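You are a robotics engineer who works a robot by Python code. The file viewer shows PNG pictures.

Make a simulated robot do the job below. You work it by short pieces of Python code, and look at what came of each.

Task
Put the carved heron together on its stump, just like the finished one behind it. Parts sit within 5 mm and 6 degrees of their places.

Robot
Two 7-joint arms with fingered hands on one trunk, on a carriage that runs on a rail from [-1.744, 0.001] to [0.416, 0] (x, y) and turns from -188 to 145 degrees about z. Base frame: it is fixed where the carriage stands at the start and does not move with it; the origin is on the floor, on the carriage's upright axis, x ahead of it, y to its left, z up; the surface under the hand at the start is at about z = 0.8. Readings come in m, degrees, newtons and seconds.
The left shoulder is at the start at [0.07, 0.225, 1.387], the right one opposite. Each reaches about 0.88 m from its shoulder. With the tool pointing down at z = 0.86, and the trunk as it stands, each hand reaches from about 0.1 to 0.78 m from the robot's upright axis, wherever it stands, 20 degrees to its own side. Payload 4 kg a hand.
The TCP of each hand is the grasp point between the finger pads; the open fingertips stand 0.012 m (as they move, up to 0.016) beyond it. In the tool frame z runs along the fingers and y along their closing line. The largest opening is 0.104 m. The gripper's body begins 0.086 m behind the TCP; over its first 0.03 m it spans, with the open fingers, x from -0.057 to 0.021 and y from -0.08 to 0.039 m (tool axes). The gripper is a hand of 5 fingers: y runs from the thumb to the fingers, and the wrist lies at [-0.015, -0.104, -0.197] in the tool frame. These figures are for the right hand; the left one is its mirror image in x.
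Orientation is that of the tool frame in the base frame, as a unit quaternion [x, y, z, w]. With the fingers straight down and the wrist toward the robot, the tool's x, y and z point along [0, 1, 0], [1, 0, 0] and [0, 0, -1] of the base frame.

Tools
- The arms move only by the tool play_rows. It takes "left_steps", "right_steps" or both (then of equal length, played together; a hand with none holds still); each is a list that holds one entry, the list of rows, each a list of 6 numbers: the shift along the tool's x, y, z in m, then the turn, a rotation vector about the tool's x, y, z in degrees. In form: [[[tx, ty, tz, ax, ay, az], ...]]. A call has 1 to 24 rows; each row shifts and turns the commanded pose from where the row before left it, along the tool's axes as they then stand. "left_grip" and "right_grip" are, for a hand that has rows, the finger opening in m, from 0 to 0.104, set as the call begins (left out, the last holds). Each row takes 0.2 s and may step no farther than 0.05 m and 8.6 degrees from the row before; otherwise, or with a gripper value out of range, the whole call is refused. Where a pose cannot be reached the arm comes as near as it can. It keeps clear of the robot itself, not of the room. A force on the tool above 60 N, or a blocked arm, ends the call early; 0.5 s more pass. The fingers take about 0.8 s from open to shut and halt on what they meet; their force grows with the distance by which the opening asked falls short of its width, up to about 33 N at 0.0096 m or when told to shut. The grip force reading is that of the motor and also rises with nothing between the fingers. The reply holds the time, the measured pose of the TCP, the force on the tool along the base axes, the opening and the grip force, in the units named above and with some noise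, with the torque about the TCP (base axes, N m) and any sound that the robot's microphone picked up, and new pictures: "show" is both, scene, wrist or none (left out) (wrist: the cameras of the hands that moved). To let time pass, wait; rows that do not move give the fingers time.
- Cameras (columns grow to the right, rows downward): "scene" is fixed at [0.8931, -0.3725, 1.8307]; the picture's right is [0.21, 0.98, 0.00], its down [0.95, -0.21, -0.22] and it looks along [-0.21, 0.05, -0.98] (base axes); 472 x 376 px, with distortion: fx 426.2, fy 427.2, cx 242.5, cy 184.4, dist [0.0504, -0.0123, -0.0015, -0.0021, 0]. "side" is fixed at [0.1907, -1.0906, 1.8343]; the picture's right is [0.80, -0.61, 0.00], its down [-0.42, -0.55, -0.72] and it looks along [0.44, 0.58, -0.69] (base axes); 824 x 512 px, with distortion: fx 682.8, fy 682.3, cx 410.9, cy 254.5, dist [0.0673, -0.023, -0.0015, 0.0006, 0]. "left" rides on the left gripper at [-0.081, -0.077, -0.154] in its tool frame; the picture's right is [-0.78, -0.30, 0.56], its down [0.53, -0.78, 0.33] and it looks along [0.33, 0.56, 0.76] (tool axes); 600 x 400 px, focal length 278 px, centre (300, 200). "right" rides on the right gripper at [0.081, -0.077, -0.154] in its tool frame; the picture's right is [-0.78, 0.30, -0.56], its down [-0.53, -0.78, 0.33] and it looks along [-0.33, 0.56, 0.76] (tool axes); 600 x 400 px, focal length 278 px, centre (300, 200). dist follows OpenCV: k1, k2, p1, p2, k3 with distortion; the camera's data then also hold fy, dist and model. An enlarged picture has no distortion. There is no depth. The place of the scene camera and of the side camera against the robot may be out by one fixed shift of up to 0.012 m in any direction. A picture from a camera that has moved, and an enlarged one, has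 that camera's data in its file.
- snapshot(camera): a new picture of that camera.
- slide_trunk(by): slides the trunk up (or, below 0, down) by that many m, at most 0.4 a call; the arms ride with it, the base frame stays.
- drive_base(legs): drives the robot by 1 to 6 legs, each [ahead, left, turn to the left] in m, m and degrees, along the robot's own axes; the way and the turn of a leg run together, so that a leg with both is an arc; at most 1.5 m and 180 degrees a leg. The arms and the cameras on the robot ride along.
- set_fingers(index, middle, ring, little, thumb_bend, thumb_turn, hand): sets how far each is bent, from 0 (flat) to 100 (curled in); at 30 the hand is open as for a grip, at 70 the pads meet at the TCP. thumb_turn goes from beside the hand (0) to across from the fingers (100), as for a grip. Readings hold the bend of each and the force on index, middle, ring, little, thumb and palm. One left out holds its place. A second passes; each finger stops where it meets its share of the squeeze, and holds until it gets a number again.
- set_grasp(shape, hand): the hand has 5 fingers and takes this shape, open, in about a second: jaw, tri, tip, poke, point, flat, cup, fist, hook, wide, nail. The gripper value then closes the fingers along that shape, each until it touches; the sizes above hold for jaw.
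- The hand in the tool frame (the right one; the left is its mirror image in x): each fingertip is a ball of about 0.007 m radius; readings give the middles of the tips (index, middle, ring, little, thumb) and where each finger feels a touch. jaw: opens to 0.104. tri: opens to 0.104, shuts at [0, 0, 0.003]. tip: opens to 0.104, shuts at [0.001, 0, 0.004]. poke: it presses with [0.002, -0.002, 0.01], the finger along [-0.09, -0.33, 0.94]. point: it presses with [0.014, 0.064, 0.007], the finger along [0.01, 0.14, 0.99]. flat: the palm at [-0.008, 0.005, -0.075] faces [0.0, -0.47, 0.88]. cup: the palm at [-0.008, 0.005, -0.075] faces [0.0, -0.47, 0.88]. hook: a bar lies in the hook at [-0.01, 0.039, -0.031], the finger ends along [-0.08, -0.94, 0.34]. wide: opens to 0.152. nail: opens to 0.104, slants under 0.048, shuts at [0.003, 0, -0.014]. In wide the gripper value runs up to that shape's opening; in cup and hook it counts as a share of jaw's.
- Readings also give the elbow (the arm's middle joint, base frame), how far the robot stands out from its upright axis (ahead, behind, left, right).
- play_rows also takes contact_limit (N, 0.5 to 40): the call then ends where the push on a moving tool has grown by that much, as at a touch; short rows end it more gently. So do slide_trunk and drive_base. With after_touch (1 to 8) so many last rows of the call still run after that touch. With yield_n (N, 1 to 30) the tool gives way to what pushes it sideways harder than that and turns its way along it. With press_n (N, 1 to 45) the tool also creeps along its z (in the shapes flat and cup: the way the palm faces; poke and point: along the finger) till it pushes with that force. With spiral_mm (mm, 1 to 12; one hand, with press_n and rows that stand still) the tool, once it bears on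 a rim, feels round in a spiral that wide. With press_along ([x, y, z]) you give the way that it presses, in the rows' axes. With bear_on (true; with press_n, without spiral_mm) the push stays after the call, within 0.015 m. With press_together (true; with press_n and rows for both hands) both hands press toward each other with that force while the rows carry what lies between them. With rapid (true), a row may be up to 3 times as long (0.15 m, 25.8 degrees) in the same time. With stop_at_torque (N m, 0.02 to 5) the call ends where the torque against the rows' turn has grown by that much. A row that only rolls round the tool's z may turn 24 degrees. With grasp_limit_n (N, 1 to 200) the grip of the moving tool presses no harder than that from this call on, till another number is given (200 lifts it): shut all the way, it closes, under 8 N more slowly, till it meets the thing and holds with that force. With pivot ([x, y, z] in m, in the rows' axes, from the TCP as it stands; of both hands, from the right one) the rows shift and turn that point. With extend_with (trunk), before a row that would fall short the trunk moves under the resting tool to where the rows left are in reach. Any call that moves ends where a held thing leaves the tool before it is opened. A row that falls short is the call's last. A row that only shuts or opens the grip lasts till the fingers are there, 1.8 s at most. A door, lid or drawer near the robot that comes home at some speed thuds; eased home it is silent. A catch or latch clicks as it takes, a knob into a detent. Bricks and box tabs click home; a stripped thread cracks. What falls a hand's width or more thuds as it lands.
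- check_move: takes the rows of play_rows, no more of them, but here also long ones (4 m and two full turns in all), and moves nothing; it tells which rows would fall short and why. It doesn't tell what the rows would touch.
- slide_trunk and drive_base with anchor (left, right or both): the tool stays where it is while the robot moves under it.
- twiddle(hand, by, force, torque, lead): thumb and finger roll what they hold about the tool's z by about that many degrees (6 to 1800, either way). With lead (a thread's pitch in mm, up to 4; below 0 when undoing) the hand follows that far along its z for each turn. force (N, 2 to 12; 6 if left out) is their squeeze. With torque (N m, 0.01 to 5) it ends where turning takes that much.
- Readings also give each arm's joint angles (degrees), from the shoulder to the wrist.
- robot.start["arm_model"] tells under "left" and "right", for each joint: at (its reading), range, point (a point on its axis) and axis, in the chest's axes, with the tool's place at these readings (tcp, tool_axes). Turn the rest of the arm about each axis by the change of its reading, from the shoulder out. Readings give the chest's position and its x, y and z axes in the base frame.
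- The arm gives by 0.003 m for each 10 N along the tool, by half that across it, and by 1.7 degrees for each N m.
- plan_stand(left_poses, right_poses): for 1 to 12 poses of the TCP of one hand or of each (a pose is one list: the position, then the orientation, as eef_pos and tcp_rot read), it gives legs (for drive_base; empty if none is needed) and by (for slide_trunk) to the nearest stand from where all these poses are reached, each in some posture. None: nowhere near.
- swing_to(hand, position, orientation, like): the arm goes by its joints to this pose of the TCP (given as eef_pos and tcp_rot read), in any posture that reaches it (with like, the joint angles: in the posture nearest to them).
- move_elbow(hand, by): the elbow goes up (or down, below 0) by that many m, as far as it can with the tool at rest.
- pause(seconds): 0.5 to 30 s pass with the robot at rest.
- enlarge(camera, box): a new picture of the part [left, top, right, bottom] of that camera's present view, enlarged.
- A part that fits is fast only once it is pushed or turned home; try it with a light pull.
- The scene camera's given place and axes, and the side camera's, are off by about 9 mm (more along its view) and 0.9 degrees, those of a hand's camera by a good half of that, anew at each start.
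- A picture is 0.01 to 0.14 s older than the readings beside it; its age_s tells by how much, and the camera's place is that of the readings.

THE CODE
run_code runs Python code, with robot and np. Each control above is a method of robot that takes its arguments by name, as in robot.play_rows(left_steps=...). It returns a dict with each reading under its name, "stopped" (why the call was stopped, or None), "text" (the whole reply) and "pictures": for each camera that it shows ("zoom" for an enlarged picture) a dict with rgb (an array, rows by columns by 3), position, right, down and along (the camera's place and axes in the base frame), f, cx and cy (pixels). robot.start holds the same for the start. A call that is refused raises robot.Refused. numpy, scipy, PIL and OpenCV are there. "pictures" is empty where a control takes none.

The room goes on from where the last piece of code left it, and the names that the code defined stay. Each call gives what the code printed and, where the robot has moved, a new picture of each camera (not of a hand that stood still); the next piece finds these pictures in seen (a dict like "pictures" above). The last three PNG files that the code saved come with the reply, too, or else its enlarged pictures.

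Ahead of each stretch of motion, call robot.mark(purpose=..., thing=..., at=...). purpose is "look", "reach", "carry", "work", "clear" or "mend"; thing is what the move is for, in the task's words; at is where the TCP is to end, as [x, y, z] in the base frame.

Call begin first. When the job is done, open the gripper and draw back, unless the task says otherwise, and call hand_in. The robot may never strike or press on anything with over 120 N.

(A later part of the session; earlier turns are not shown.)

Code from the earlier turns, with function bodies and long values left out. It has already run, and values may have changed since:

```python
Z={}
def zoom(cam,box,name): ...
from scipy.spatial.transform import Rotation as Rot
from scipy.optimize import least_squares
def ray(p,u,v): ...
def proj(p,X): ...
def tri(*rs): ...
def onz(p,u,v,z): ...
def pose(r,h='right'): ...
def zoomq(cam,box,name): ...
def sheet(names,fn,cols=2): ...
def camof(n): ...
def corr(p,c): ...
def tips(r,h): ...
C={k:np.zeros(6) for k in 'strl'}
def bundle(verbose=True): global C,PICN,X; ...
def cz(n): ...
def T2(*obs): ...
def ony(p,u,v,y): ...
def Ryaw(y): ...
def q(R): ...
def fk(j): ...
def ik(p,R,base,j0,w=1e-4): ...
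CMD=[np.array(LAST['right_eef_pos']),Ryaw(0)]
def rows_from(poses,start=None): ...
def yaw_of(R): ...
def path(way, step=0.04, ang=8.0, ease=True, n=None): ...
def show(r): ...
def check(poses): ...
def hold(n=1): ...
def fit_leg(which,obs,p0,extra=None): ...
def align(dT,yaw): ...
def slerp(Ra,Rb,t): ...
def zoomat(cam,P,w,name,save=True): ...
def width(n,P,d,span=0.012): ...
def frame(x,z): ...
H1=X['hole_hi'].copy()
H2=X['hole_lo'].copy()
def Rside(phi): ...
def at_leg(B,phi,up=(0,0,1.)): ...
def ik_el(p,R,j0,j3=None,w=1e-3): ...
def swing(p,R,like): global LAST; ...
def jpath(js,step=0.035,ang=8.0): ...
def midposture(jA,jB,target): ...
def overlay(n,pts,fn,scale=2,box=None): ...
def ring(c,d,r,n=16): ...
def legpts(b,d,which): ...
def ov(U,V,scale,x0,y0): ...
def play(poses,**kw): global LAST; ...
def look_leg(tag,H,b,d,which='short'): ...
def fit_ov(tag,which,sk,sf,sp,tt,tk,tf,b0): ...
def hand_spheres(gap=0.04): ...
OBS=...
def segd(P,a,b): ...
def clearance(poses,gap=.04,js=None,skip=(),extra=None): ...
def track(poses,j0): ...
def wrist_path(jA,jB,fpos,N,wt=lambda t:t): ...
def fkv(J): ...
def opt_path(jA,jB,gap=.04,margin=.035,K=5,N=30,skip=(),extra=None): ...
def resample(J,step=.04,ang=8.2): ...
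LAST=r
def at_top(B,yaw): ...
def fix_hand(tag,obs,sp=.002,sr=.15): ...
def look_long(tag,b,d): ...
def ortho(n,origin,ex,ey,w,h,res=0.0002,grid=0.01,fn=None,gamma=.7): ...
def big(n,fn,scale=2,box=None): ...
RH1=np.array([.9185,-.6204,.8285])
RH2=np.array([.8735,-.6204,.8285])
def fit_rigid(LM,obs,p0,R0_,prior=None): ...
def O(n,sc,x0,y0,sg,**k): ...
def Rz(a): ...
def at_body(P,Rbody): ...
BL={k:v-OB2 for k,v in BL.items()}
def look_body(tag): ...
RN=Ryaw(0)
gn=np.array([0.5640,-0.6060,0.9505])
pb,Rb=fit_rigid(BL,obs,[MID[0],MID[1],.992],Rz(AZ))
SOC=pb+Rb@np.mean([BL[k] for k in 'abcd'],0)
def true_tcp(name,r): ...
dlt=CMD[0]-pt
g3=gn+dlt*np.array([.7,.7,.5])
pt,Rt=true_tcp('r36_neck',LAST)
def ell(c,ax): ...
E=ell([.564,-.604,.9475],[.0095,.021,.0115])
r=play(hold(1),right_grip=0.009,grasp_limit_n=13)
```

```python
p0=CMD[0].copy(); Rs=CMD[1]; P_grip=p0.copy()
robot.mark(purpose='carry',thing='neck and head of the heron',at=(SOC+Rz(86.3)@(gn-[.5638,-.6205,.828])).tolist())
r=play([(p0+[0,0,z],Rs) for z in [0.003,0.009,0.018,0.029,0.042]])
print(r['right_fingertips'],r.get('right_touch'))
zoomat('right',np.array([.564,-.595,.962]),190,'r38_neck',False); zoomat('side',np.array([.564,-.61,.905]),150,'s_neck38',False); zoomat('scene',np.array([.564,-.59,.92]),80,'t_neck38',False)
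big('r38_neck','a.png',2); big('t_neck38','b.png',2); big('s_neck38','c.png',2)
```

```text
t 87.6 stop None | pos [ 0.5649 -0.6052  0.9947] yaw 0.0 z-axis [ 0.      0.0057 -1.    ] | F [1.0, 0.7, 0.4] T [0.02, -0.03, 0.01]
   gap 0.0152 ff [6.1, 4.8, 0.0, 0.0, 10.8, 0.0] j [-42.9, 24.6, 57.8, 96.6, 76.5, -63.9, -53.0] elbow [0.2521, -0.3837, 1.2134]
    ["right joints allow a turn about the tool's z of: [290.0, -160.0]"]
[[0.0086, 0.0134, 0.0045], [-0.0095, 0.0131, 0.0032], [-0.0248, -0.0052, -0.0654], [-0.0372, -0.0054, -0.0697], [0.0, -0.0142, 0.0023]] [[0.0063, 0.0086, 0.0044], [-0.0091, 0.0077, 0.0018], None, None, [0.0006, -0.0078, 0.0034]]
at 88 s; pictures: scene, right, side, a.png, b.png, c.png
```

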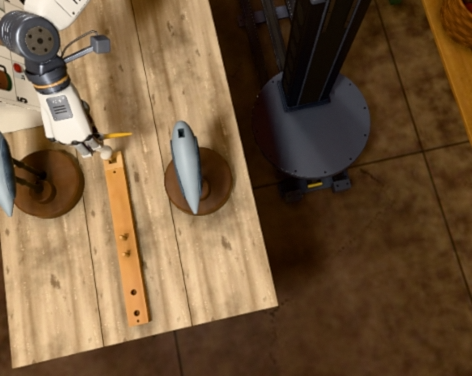

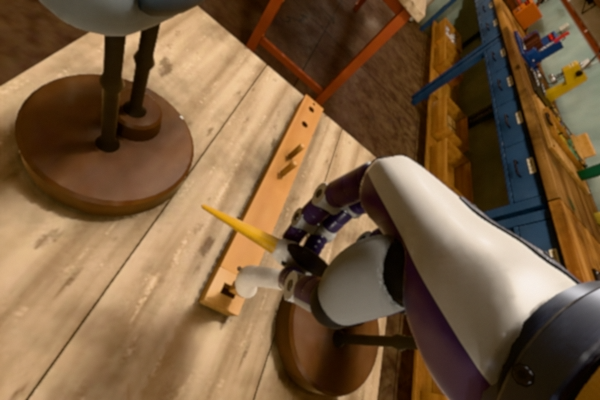

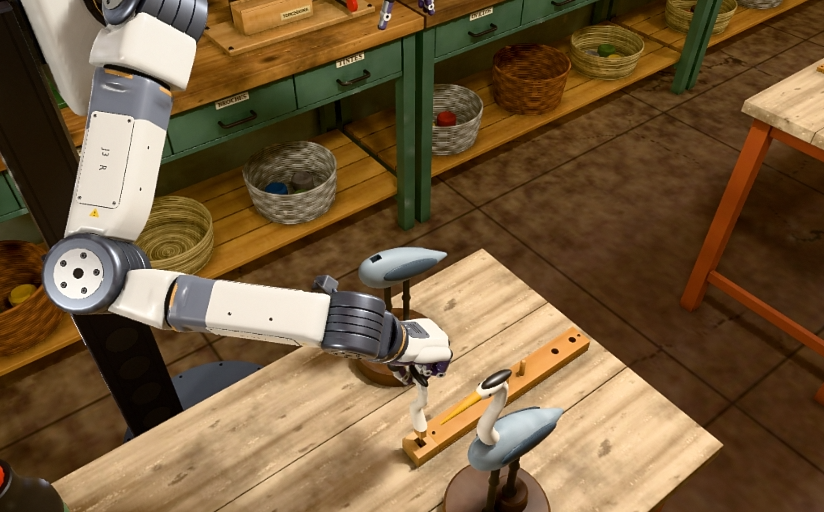

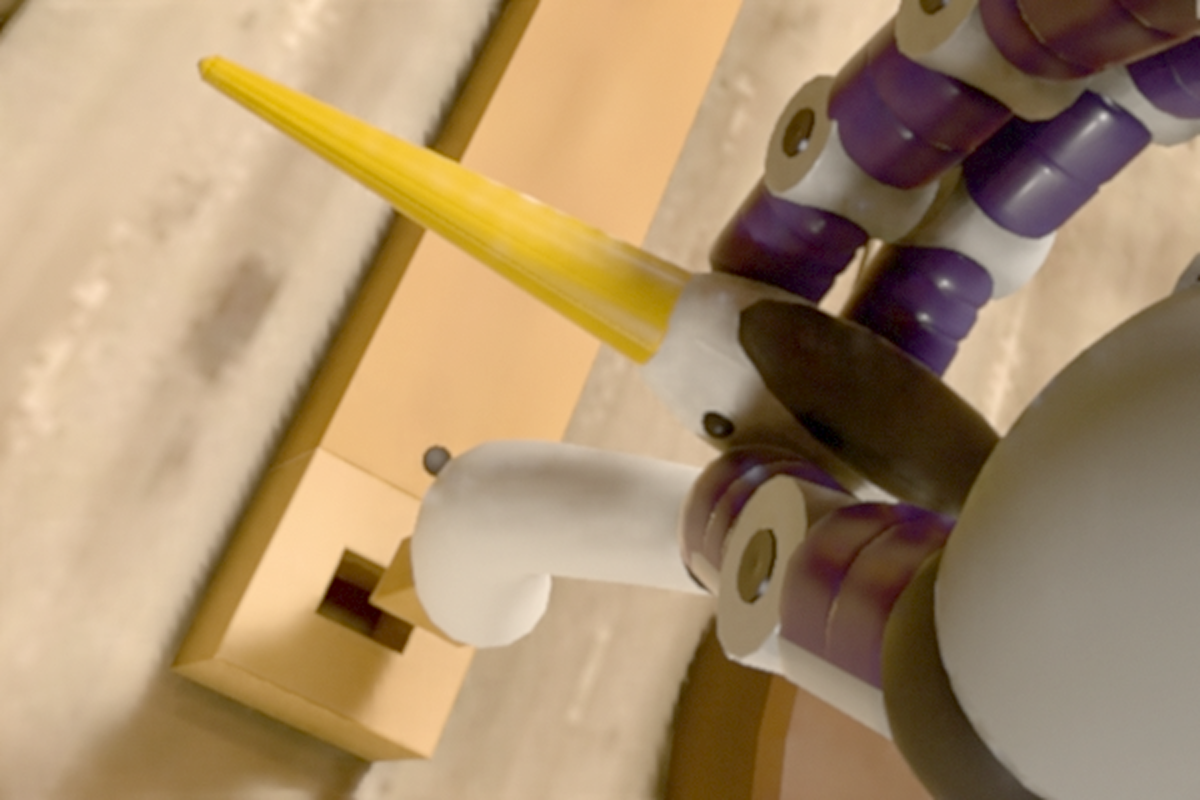

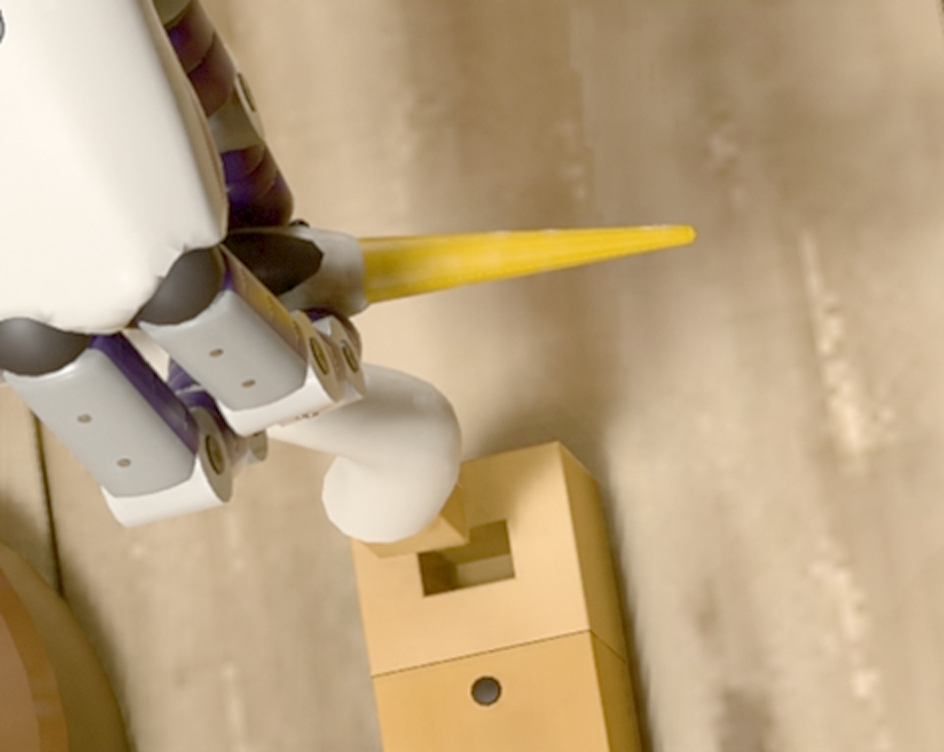

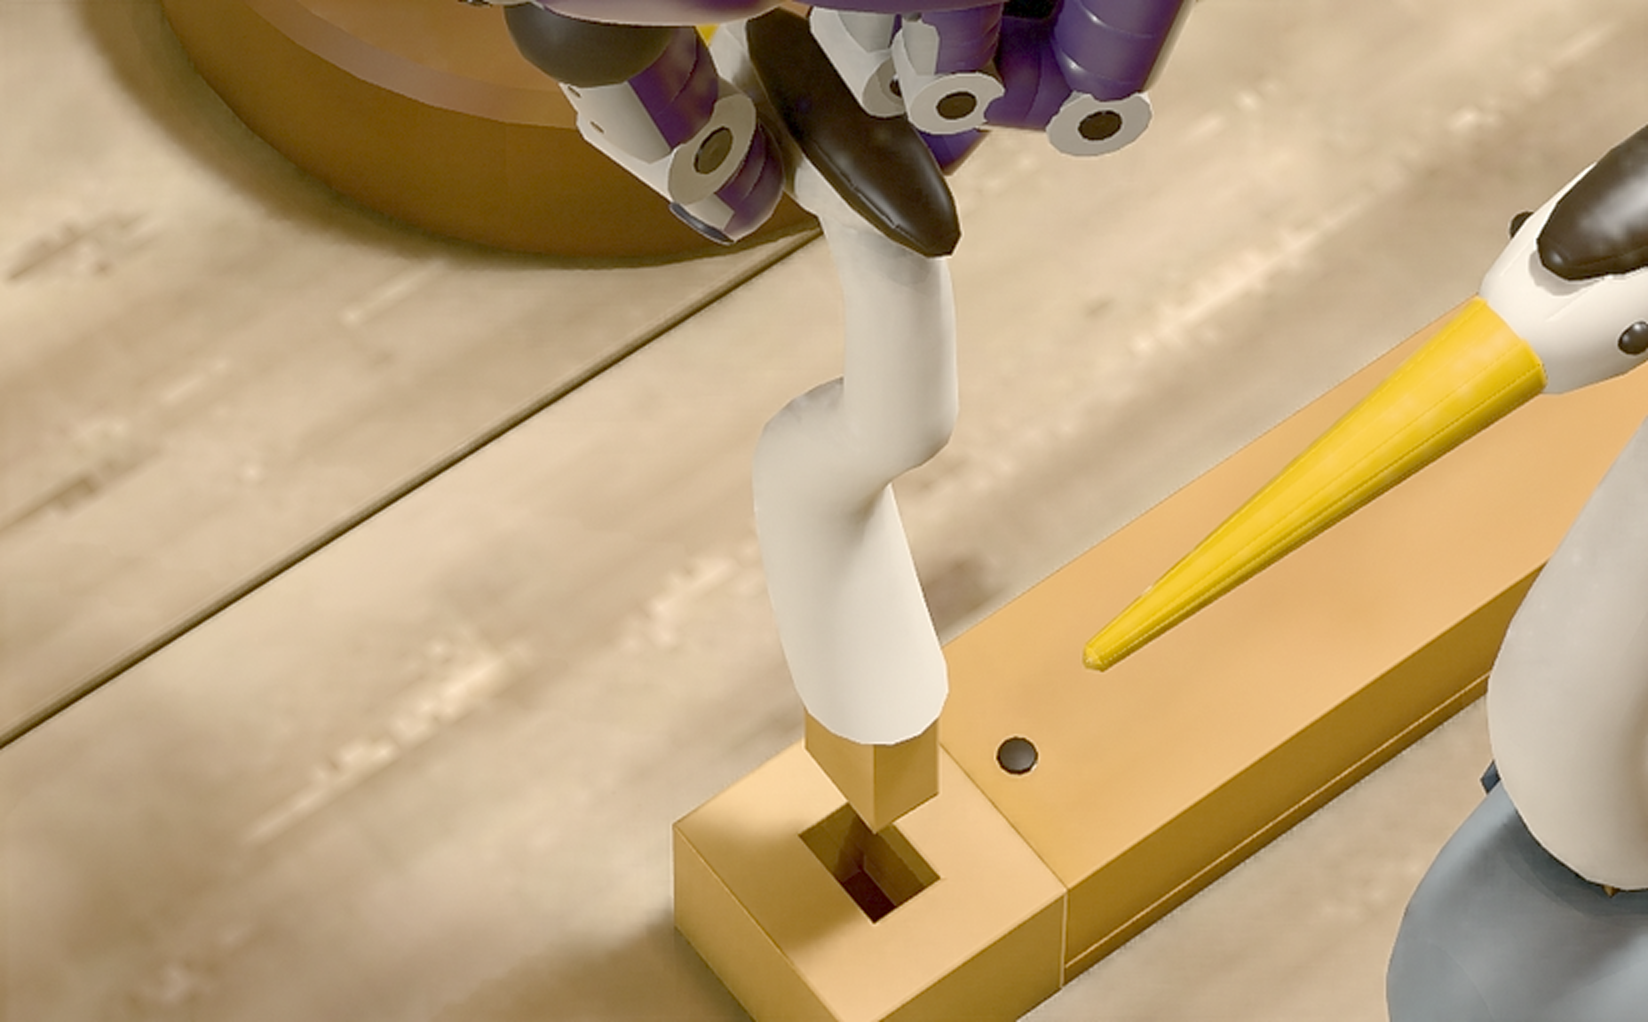

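```python
S2=lambda u,v:('s_neck38',*ov(u,v,2,0,0)); Tt=lambda u,v:('t_neck38',*ov(u,v,2,0,0)); Hh=lambda u,v:('r38_neck',*ov(u,v,2,0,0))
RS={'A':T2(S2(799,836),Tt(506,520)),'B':T2(S2(876,923),Tt(418,553)),'C':T2(S2(941,880),Tt(425,597))}
for k in RS: print(k,RS[k])
RS={k:v[0] for k,v in RS.items()}; RS['D']=RS['A']+RS['C']-RS['B']; print('rack socket centre',(RS['A']+RS['C'])/2,np.linalg.norm(RS['A']-RS['B']),np.linalg.norm(RS['C']-RS['B']))
fix_hand('38',[('r38_neck',RS['A'],*ov(316,612,2,0,0)),('r38_neck',RS['D'],*ov(346,548,2,0,0)),('r38_neck',RS['B'],*ov(402,653,2,0,0)),('r38_neck',X['screw2'],*ov(437,460,2,0,0))],sr=.15)
print('A',T2(S2(806,748),Hh(369,600))); print('C',T2(S2(938,795),Tt(380,558))); print('D',T2(Tt(468,541),Hh(406,538)))
print('beak',T2(Tt(695,234),Hh(201,68))); print('cap',ony(cz('s_neck38'),*ov(947,252,2,0,0),-.635))
# tenon model: bottom rectangle (length l along the beak, width w), neck frame at the shoulder's middle
NB=np.array([(RS['A']+RS['C'])[0]/2,(RS['A']+RS['C'])[1]/2,0.8283])
def tenon(l,w,h): return {'A':np.array([l/2,w/2,-h]),'B':np.array([-l/2,w/2,-h]),'C':np.array([-l/2,-w/2,-h]),'D':np.array([l/2,-w/2,-h])}
Rn0=Rz(90)
NL={k:Rn0.T@(X[k]-NB) for k in ['beak','eyeL','cap_back']}; print(NL)
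obsN=[(*S2(806,748),'A',.0003),(*S2(875,833),'B',.0003),(*S2(938,795),'C',.0003),(*Tt(468,541),'D',.0004),(*Tt(380,558),'C',.0005),(*Hh(369,600),'A',.0003),(*Hh(406,538),'D',.0005),
 (*Tt(695,234),'beak',.0005),(*Hh(201,68),'beak',.0005),(*Hh(717,424),'eyeL',.0004),(*S2(947,252),'cap_back',.001)]
def f(x):
    L=dict(NL);L.update(tenon(*x[6:9])); R=Rot.from_rotvec(x[3:6]).as_matrix()@Rn0; out=[]
    for n,u,v,k,sg in obsN:
        c=cz(n);P=x[:3]+R@L[k]; out+=list((proj(c,P)-[u,v])/c['f']*((P-c['position'])@c['along'])/sg)
    return np.array(out)
s=least_squares(f,np.r_[NB+[0,0,.042],0,0,0,.0165,.01,.02],x_scale=.01)
print(s.x[:3],np.degrees(s.x[3:6]),s.x[6:]*1000,s.fun.round(1))
```

```text
A (array([ 0.5577, -0.6111,  0.8288]), [0.2, 0.2])
B (array([ 0.5593, -0.6292,  0.827 ]), [1.1, 1.1])
C (array([ 0.5699, -0.6294,  0.8287]), [0.1, 0.1])
rack socket centre [ 0.5638 -0.6203  0.8287] 0.018286475536378462 0.010783507918477672
hand fix [0.0077 0.7384 1.6301] [ 0.0474  0.0092 -0.0487] [-0.7  0.1 -0.   4.2  0.2 -3.7  0.6 -0.6]
A (array([ 0.5581, -0.6119,  0.8532]), [0.1, 0.1])
C (array([ 0.5686, -0.63  ,  0.8538]), [0.1, 0.1])
D (array([ 0.5693, -0.6128,  0.8544]), [0.1, 0.1])
beak (array([ 0.5671, -0.5342,  0.9794]), [0.2, 0.2])
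cap [ 0.5637 -0.635   0.9963]
{'beak': array([ 0.0872, -0.0005,  0.1098]), 'eyeL': array([0.0242, 0.0088, 0.122 ]), 'cap_back': array([-0.0148, -0.0003,  0.1255])}
[ 0.5633 -0.621   0.87  ] [-0.0822  0.3306 -1.8955] [17.4192 11.3184 16.1782] [-0.3 -0.1  0.1  0.5  0.2 -0.3  0.9  0.1  0.3 -0.3  1.6  0.4 -1.2 -0.   0.6  0.2 -1.  -1.3  0.8  1.   0.5  0.8]
at 88 s; pictures: none, as the robot has not moved
```

```python
TL_,TW_,TH_=0.0174,0.0112,0.0162
NL.update(tenon(TL_,TW_,TH_))
pn=s.x[:3].copy(); Rn=Rot.from_rotvec(s.x[3:6]).as_matrix()@Rn0
pT_=CMD[1].T@(pn-CMD[0]); RT_=CMD[1].T@Rn; print(pT_)
for k in ['neck','head']: OBS.pop(k,None)
AZN=176.3; SOCT=np.array([SOC[0],SOC[1],1.0645])
way=[at_body([0.566,-0.605,0.97],Rz(100)),at_body([0.585,-0.535,1.085],Rz(140)),at_body([0.614,-0.448,1.108],Rz(172)),at_body(SOCT+[0,0,TH_+0.011],Rz(AZN))]
pp=path(way,step=0.028,ang=6.5)
ns=[((0,0,-.008),.012),((0.006,0,.02),.012),((0.015,0,.048),.011),((0,0,.08),.01),((0.015,0,.12),.014),((0.05,0,.115),.007),((0.085,0,.11),.003)]
ex=(np.array([pT_+RT_@np.array(c_) for c_,_ in ns]),np.array([r_ for _,r_ in ns]))
jj=track(pp,LAST['right_joint angles']); clearance(pp,gap=.016,js=jj,extra=ex); print(len(pp),jj[-1].round(),[(p_+R_@(pT_+RT_@[0,0,-TH_])).round(3).tolist() for p_,R_ in pp[-6:]])
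res=robot.check_move(right_steps=[rows_from(pp+[at_body(SOCT,Rz(AZN))])])['text']; print(res)
def look_neck(tag):
    P=CMD[0]+CMD[1]@pT_; R=CMD[1]@RT_; pts=[P+R@v for v in NL.values()]
    zoomat('right',P+R@[0.02,0,.06],190,'r'+tag+'_neck',False); zoomat('right',SOCT,100,'r'+tag+'_soc',False)
    zoomat('side',SOCT+[0,0,.03],137,'s_neck'+tag,False); zoomat('scene',SOCT+[0,0,.04],78,'t_neck'+tag,False)
    overlay('s_neck'+tag,pts,'a.png',4,[290,170,540,420]); overlay('t_neck'+tag,pts,'b.png',5,[160,130,360,330]); overlay('r'+tag+'_soc',[],'c.png',3,[130,50,470,350])
if 'every row' in res:
    r=play(pp); print(r['right_fingertips'],r.get('right_touch'),CMD[0]-pose(r)[0])
    look_neck('39')
```

```text
[-0.0149 -0.0002  0.1254]
{'long': (0.056, 15, 21), 'body': (0.006, 15, 21)}
16 [ -53.   55.   65.  122.  114. -102.  -79.] [[0.591, -0.516, 1.078], [0.597, -0.498, 1.084], [0.603, -0.481, 1.088], [0.609, -0.463, 1.091], [0.615, -0.446, 1.091], [0.619, -0.429, 1.076]]
every row is in reach
right fingertips at the last pose, as now bent (base frame): [[0.597, -0.416, 1.184], [0.614, -0.416, 1.185], [0.63, -0.435, 1.253], [0.642, -0.435, 1.258], [0.605, -0.443, 1.186]]
t 91.1 stop None | pos [ 0.604  -0.4295  1.2145] yaw 88.5 z-axis [-0.0039  0.0101 -0.9999] | F [-0.7, -1.0, -0.7] T [-0.01, 0.0, 0.02]
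   gap 0.0144 ff [5.7, 5.2, 0.1, 0.0, 11.0, 0.1] j [-48.1, 53.2, 62.6, 122.0, 112.6, -105.0, -78.1] elbow [0.3118, -0.5075, 1.3112]
    ["right joints allow a turn about the tool's z of: [80.0, -70.0]"]
[[0.0087, 0.0131, 0.0033], [-0.0095, 0.0131, 0.0032], [-0.0256, -0.0051, -0.065], [-0.0372, -0.0054, -0.0697], [-0.002, -0.0147, 0.0018]] [[0.0073, 0.0076, 0.0037], [-0.0089, 0.0078, 0.0021], None, None, [0.0, -0.0093, 0.003]] [0.0007 0.0002 0.0026]
at 91 s; pictures: scene, right, side, a.png, b.png, c.png
```

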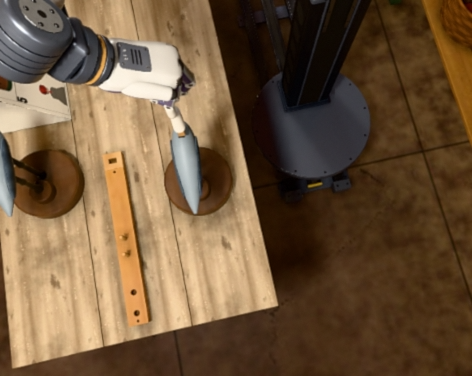

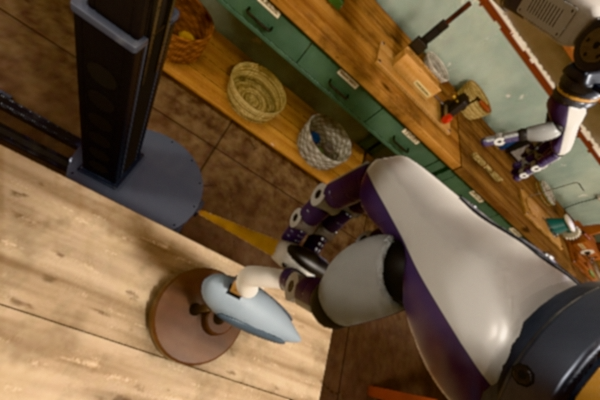

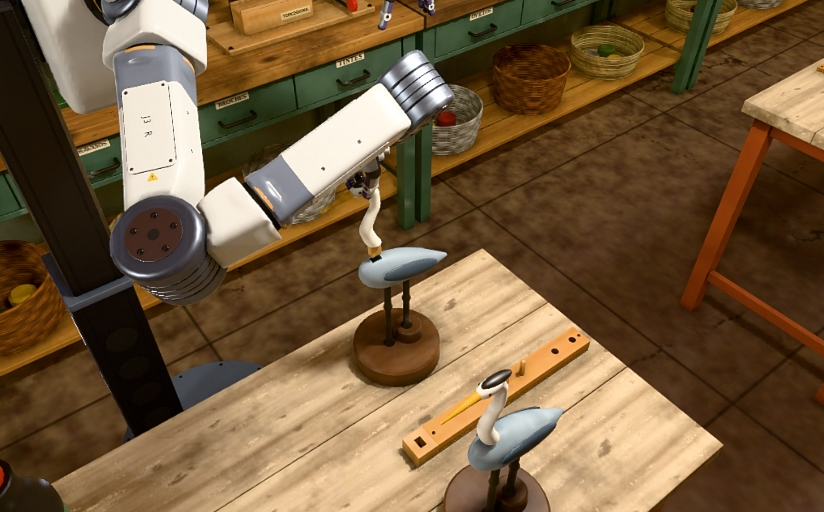

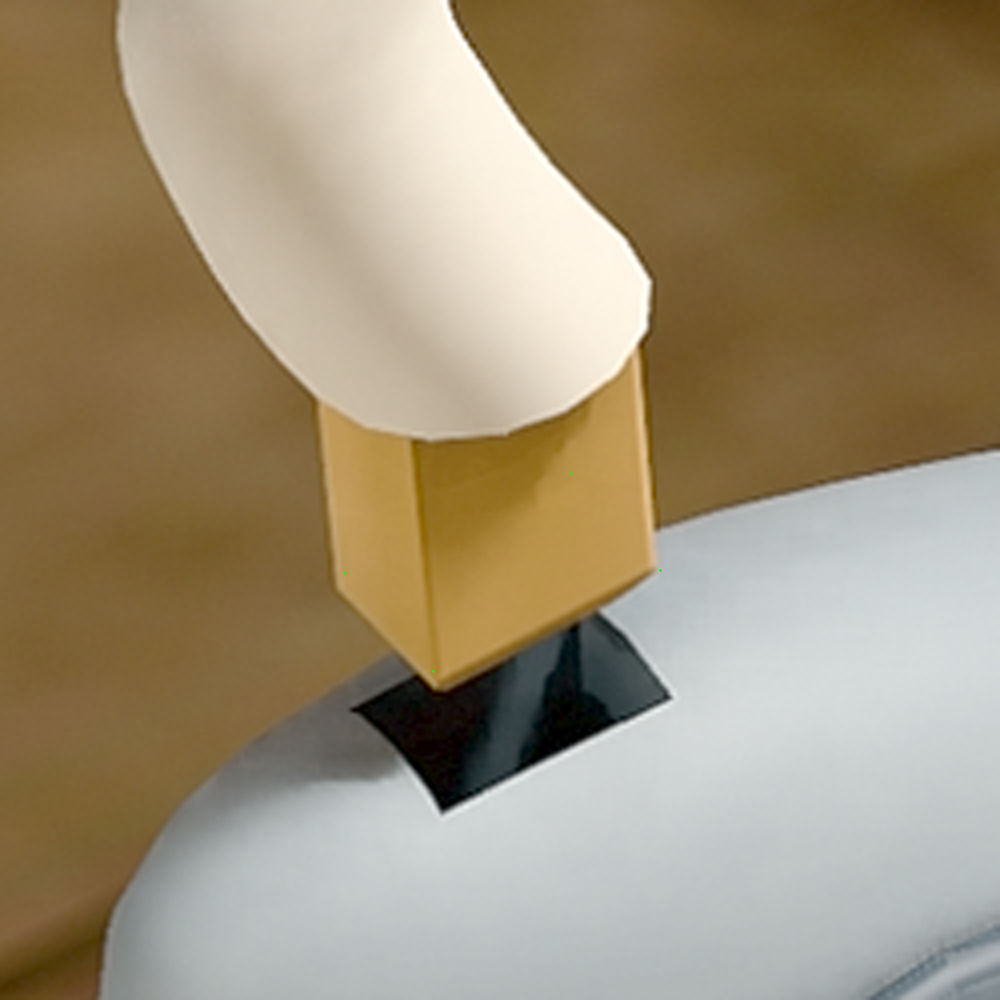

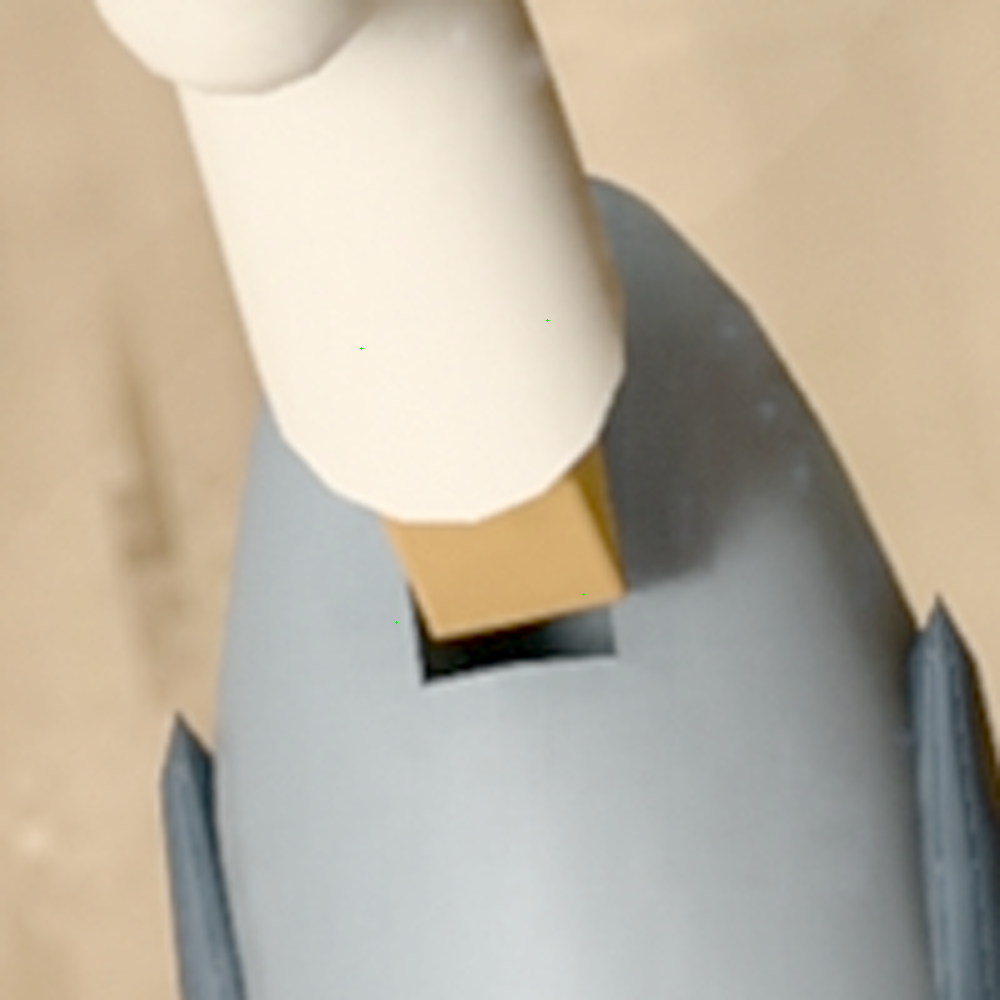

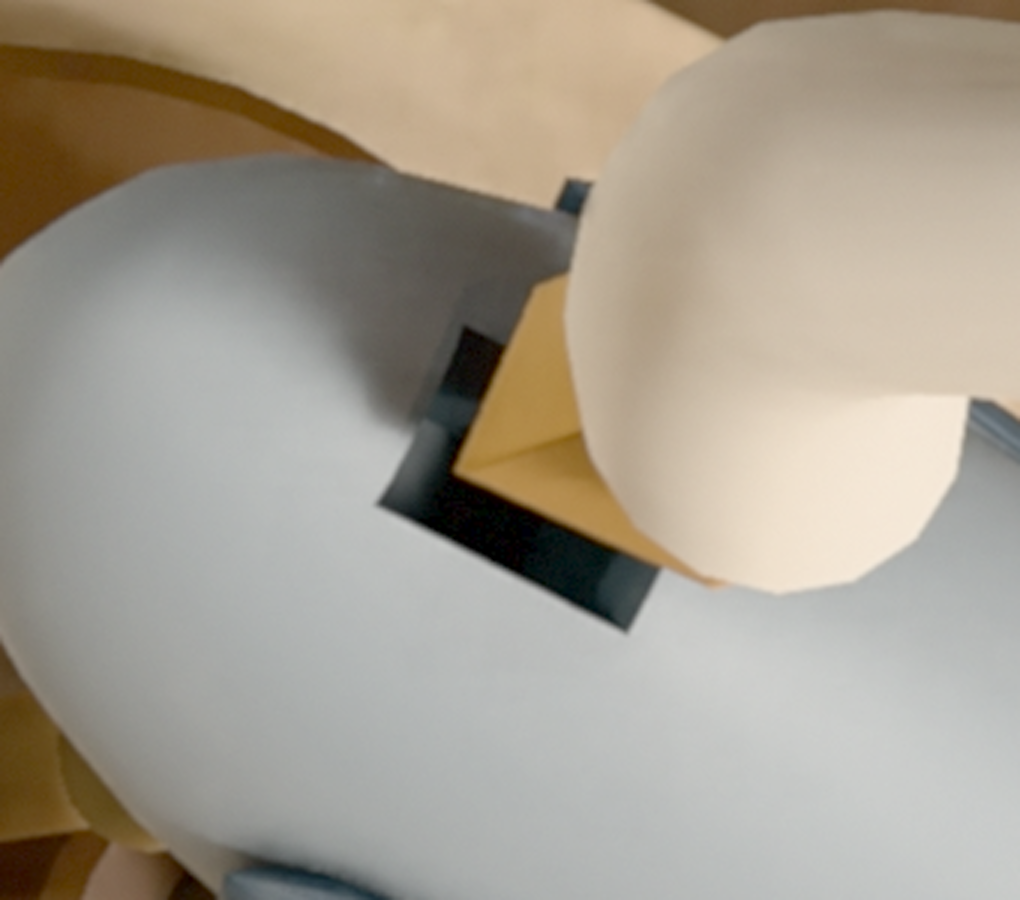

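```python
big('r39_neck','a.png',2)
zoomat('side',SOCT+[0,0,.09],200,'s_all39',False); big('s_all39','b.png',2,[250,20,560,500])
zoomat('scene',SOCT+[-.02,0,.12],100,'t_all39',False); big('t_all39','c.png',2)
```

```text
at 91 s; pictures: a.png, b.png, c.png
```

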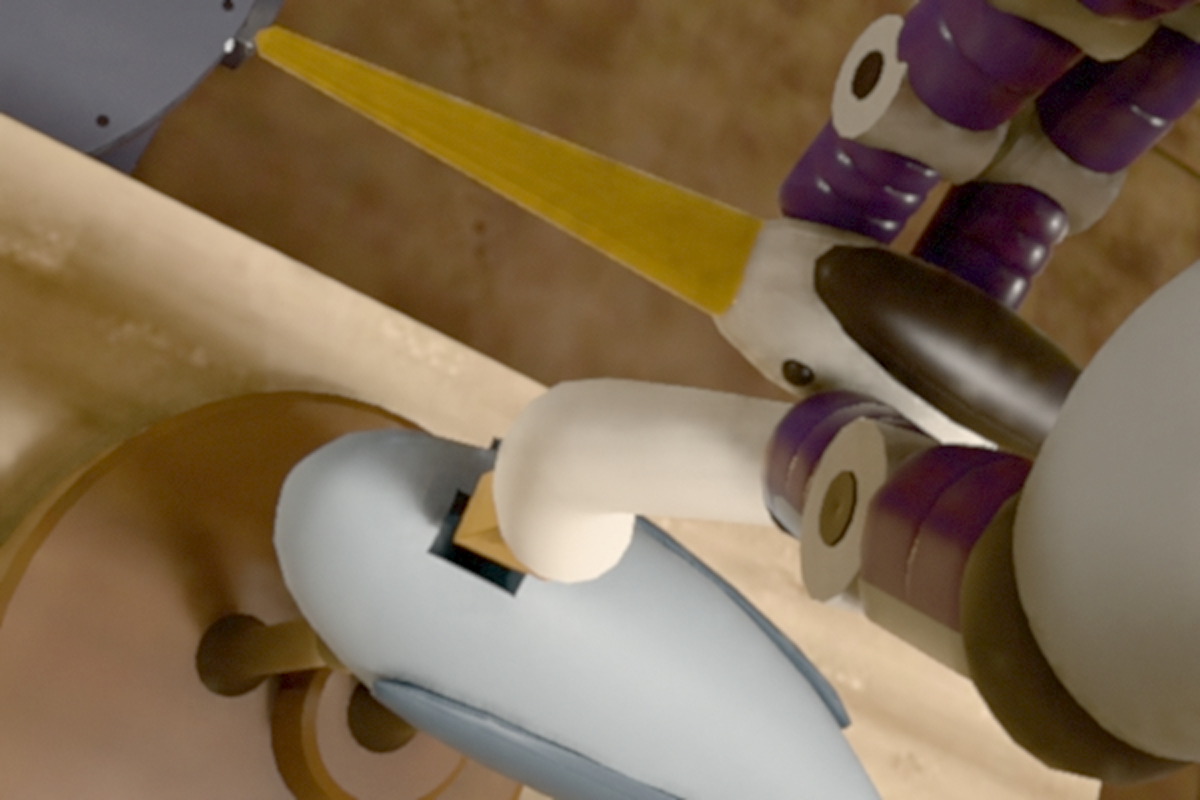

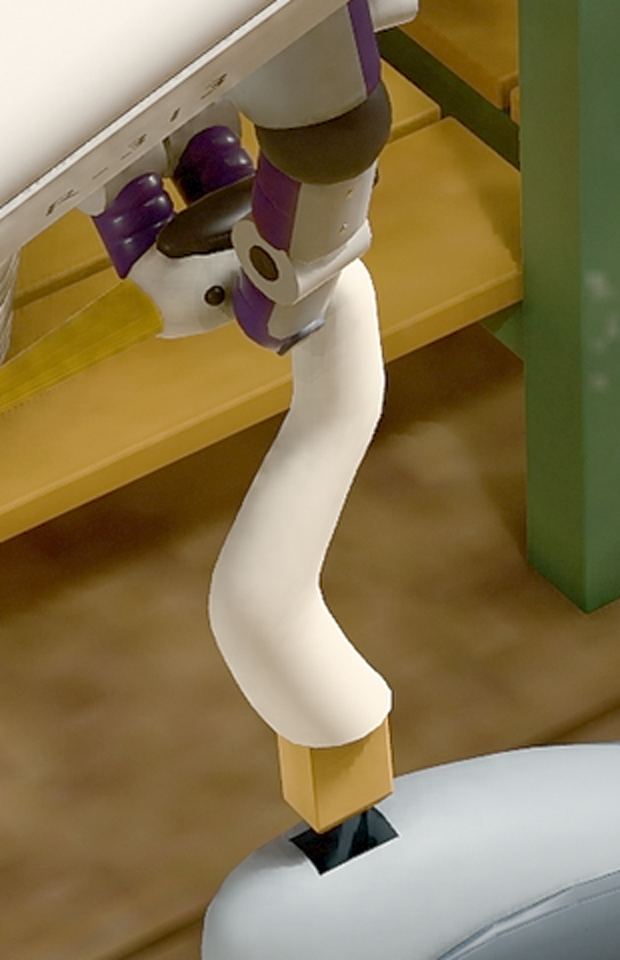

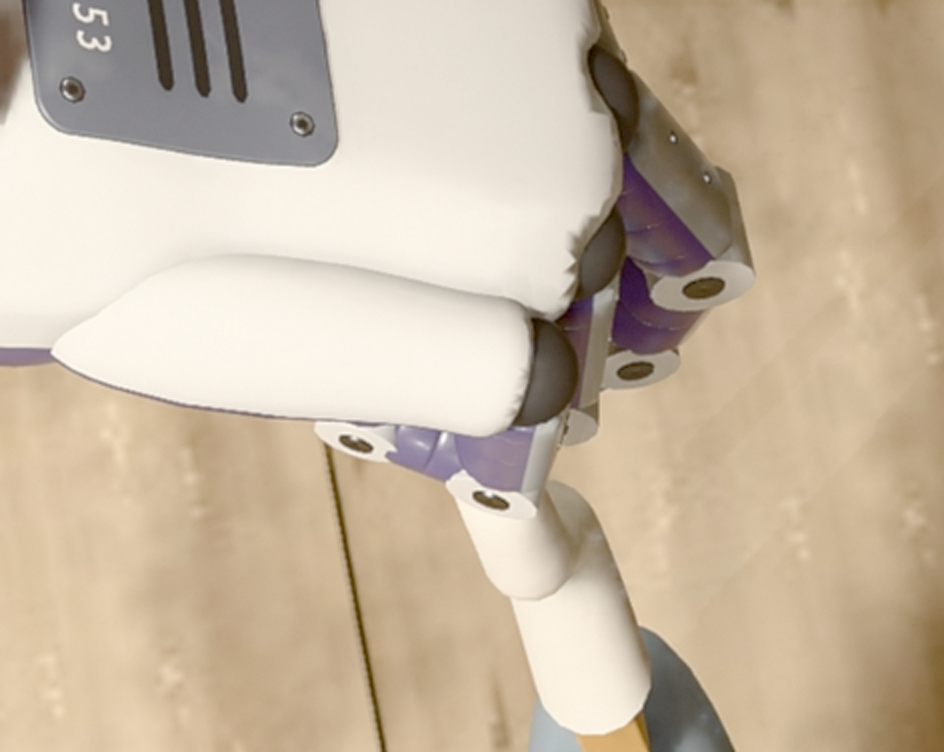

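```python
SC={k:pb+Rb@BL[k] for k in 'abcd'}
OVS={'s':(4,290,170),'t':(5,160,130),'r':(3,130,50)}
def fit_neck(tag,pts,extra=(),hand_known=(),dims=False,prior_rot=None):
    names={'s':'s_neck'+tag,'t':'t_neck'+tag,'r':'r'+tag+'_soc'}
    if 'r' in pts:
        fix_hand(tag,[(names['r'],SC[k],*ov(*uv,*OVS['r'])) for k,uv in pts['r'].items() if k in SC]+list(hand_known),sr=.2)
    obs=[]
    for cam,dct in pts.items():
        n=names[cam]; c=cz(n)
        offs=[np.array(ov(*uv,*OVS[cam]))-proj(c,SC[k]) for k,uv in dct.items() if k in SC]
        off=np.mean(offs,0) if offs else np.zeros(2); print(cam,'socket offsets px',np.round(offs,1).tolist())
        obs+=[(n,k,*(np.array(ov(*uv,*OVS[cam]))-off),.0002) for k,uv in dct.items() if k not in SC]
    obs+=list(extra)
    P0_=CMD[0]+CMD[1]@pT_; R0_=CMD[1]@RT_
    def f(x):
        L=dict(NL);L.update(tenon(x[6],x[7],TH_)); R=Rot.from_rotvec(x[3:6]).as_matrix()@R0_; out=[]
        for n,k,u,v,sg in obs:
            c=cz(n);P=x[:3]+R@L[k]; out+=list((proj(c,P)-[u,v])/c['f']*((P-c['position'])@c['along'])/sg)
        return np.r_[out,(x[6]-TL_)/.0003,(x[7]-TW_)/.0003,x[3:6]/np.radians(prior_rot or 5)]
    s=least_squares(f,np.r_[P0_,0,0,0,TL_,TW_],x_scale=.01)
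    P=s.x[:3]; R=Rot.from_rotvec(s.x[3:6]).as_matrix()@R0_
    tip=P+R@[0,0,-TH_]; sc=np.mean(list(SC.values()),0)
    print('res',s.fun.round(1)); print('dims',s.x[6:]*1000,'| tip - socket (body axes, mm)',Rb.T@(tip-sc)*1000,'| turn vs body (deg)',np.degrees(Rot.from_matrix(Rb.T@R).as_rotvec()),'| vs vertical',np.degrees(Rot.from_matrix(Rz(AZN).T@R).as_rotvec()))
    return P,R
pn,Rn=fit_neck('39',{'s':dict(D=(336,590),A=(439,688),B=(657,571),b=(351,710),a=(443,815),d=(673,698)),
 't':dict(B=(435,640),C=(627,596),d=(422,686),c=(619,655)),
 'r':dict(A=(452,472),D=(534,286),B=(715,587),a=(376,505),b=(465,325),d=(627,633))},
 extra=[('r39_neck','beak',*ov(259,40,2,0,0),.0006),('r39_neck','eyeL',*ov(797,373,2,0,0),.0005),('s_all39','eyeL',*ov(215,295,2,250,20),.0004)],
 hand_known=[('r39_neck',H2,*ov(236,655,2,0,0)),('r39_neck',H1,*ov(386,711,2,0,0))])
```

```text
hand fix [-0.0455 -0.8076 -0.252 ] [ 0.0291 -0.2371  0.1402] [-0.2 -0.8  0.7  0.1  0.   0.7 -0.2  0.4 -0.3 -0.4]
s socket offsets px [[0.4, 1.3], [1.5, 0.8], [0.8, 0.3]]
t socket offsets px [[0.3, 0.2], [1.4, -0.9]]
r socket offsets px [[0.3, 1.3], [-1.1, -0.2], [-0.0, -1.2]]
res [-0.  -0.  -1.2 -0.7  0.2  0.4  1.3 -1.3  0.5  0.   1.2  0.6 -0.3  1.1 -0.5  1.4  0.3  0.1  0.3 -0.2 -0.2  0.7  1.2  0.9 -0.  -0.1  0.7]
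dims [17.7508 11.4847] | tip - socket (body axes, mm) [-0.1887 -1.7153  9.8662] | turn vs body (deg) [1.0257 0.0186 3.5864] | vs vertical [0.1962 0.2648 3.5698]
at 91 s; pictures: none, as the robot has not moved
```

```python
pT_=CMD[1].T@(pn-CMD[0]); RT_=CMD[1].T@Rn
sc=np.mean(list(SC.values()),0); RNG=slerp(Rz(AZN),Rb,0.5)
def at_tip(dz,dxy=(0,0)): return at_body(sc+[dxy[0],dxy[1],dz]+RNG@[0,0,TH_],RNG)
r=play(path([at_tip(0.0035)],n=3)); print(r['right_fingertips'],CMD[0]-pose(r)[0])
def look_neck(tag):
    zoomat('right',SOCT,100,'r'+tag+'_soc',False); zoomat('right',SOCT+[-.02,0,.07],190,'r'+tag+'_neck',False)
    zoomat('side',SOCT+[0,0,.03],137,'s_neck'+tag,False); zoomat('scene',SOCT+[0,0,.04],78,'t_neck'+tag,False); zoomat('side',SOCT+[0,0,.09],200,'s_all'+tag,False)
    overlay('s_neck'+tag,[],'a.png',4,[290,170,540,420]); overlay('t_neck'+tag,[],'b.png',5,[160,130,360,330]); overlay('r'+tag+'_soc',[],'c.png',3,[130,50,470,350])
look_neck('40')
```

```text
t 92.0 stop None | pos [ 0.6046 -0.4316  1.2097] yaw 84.7 z-axis [ 0.0008  0.018  -0.9998] | F [-0.6, 0.5, -0.2] T [0.01, -0.01, 0.01]
   gap 0.0142 ff [5.8, 4.8, 0.0, 0.0, 10.5, 0.0] j [-48.1, 51.7, 62.5, 121.6, 111.6, -103.6, -76.8] elbow [0.3082, -0.5033, 1.3083]
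    ["right joints allow a turn about the tool's z of: [80.0, -70.0]"]
[[0.0086, 0.0116, 0.0035], [-0.0095, 0.0131, 0.0032], [-0.0256, -0.0051, -0.065], [-0.0372, -0.0054, -0.0697], [-0.002, -0.0147, 0.0018]] [0.     0.0001 0.001 ]
at 92 s; pictures: scene, right, side, a.png, b.png, c.png
```

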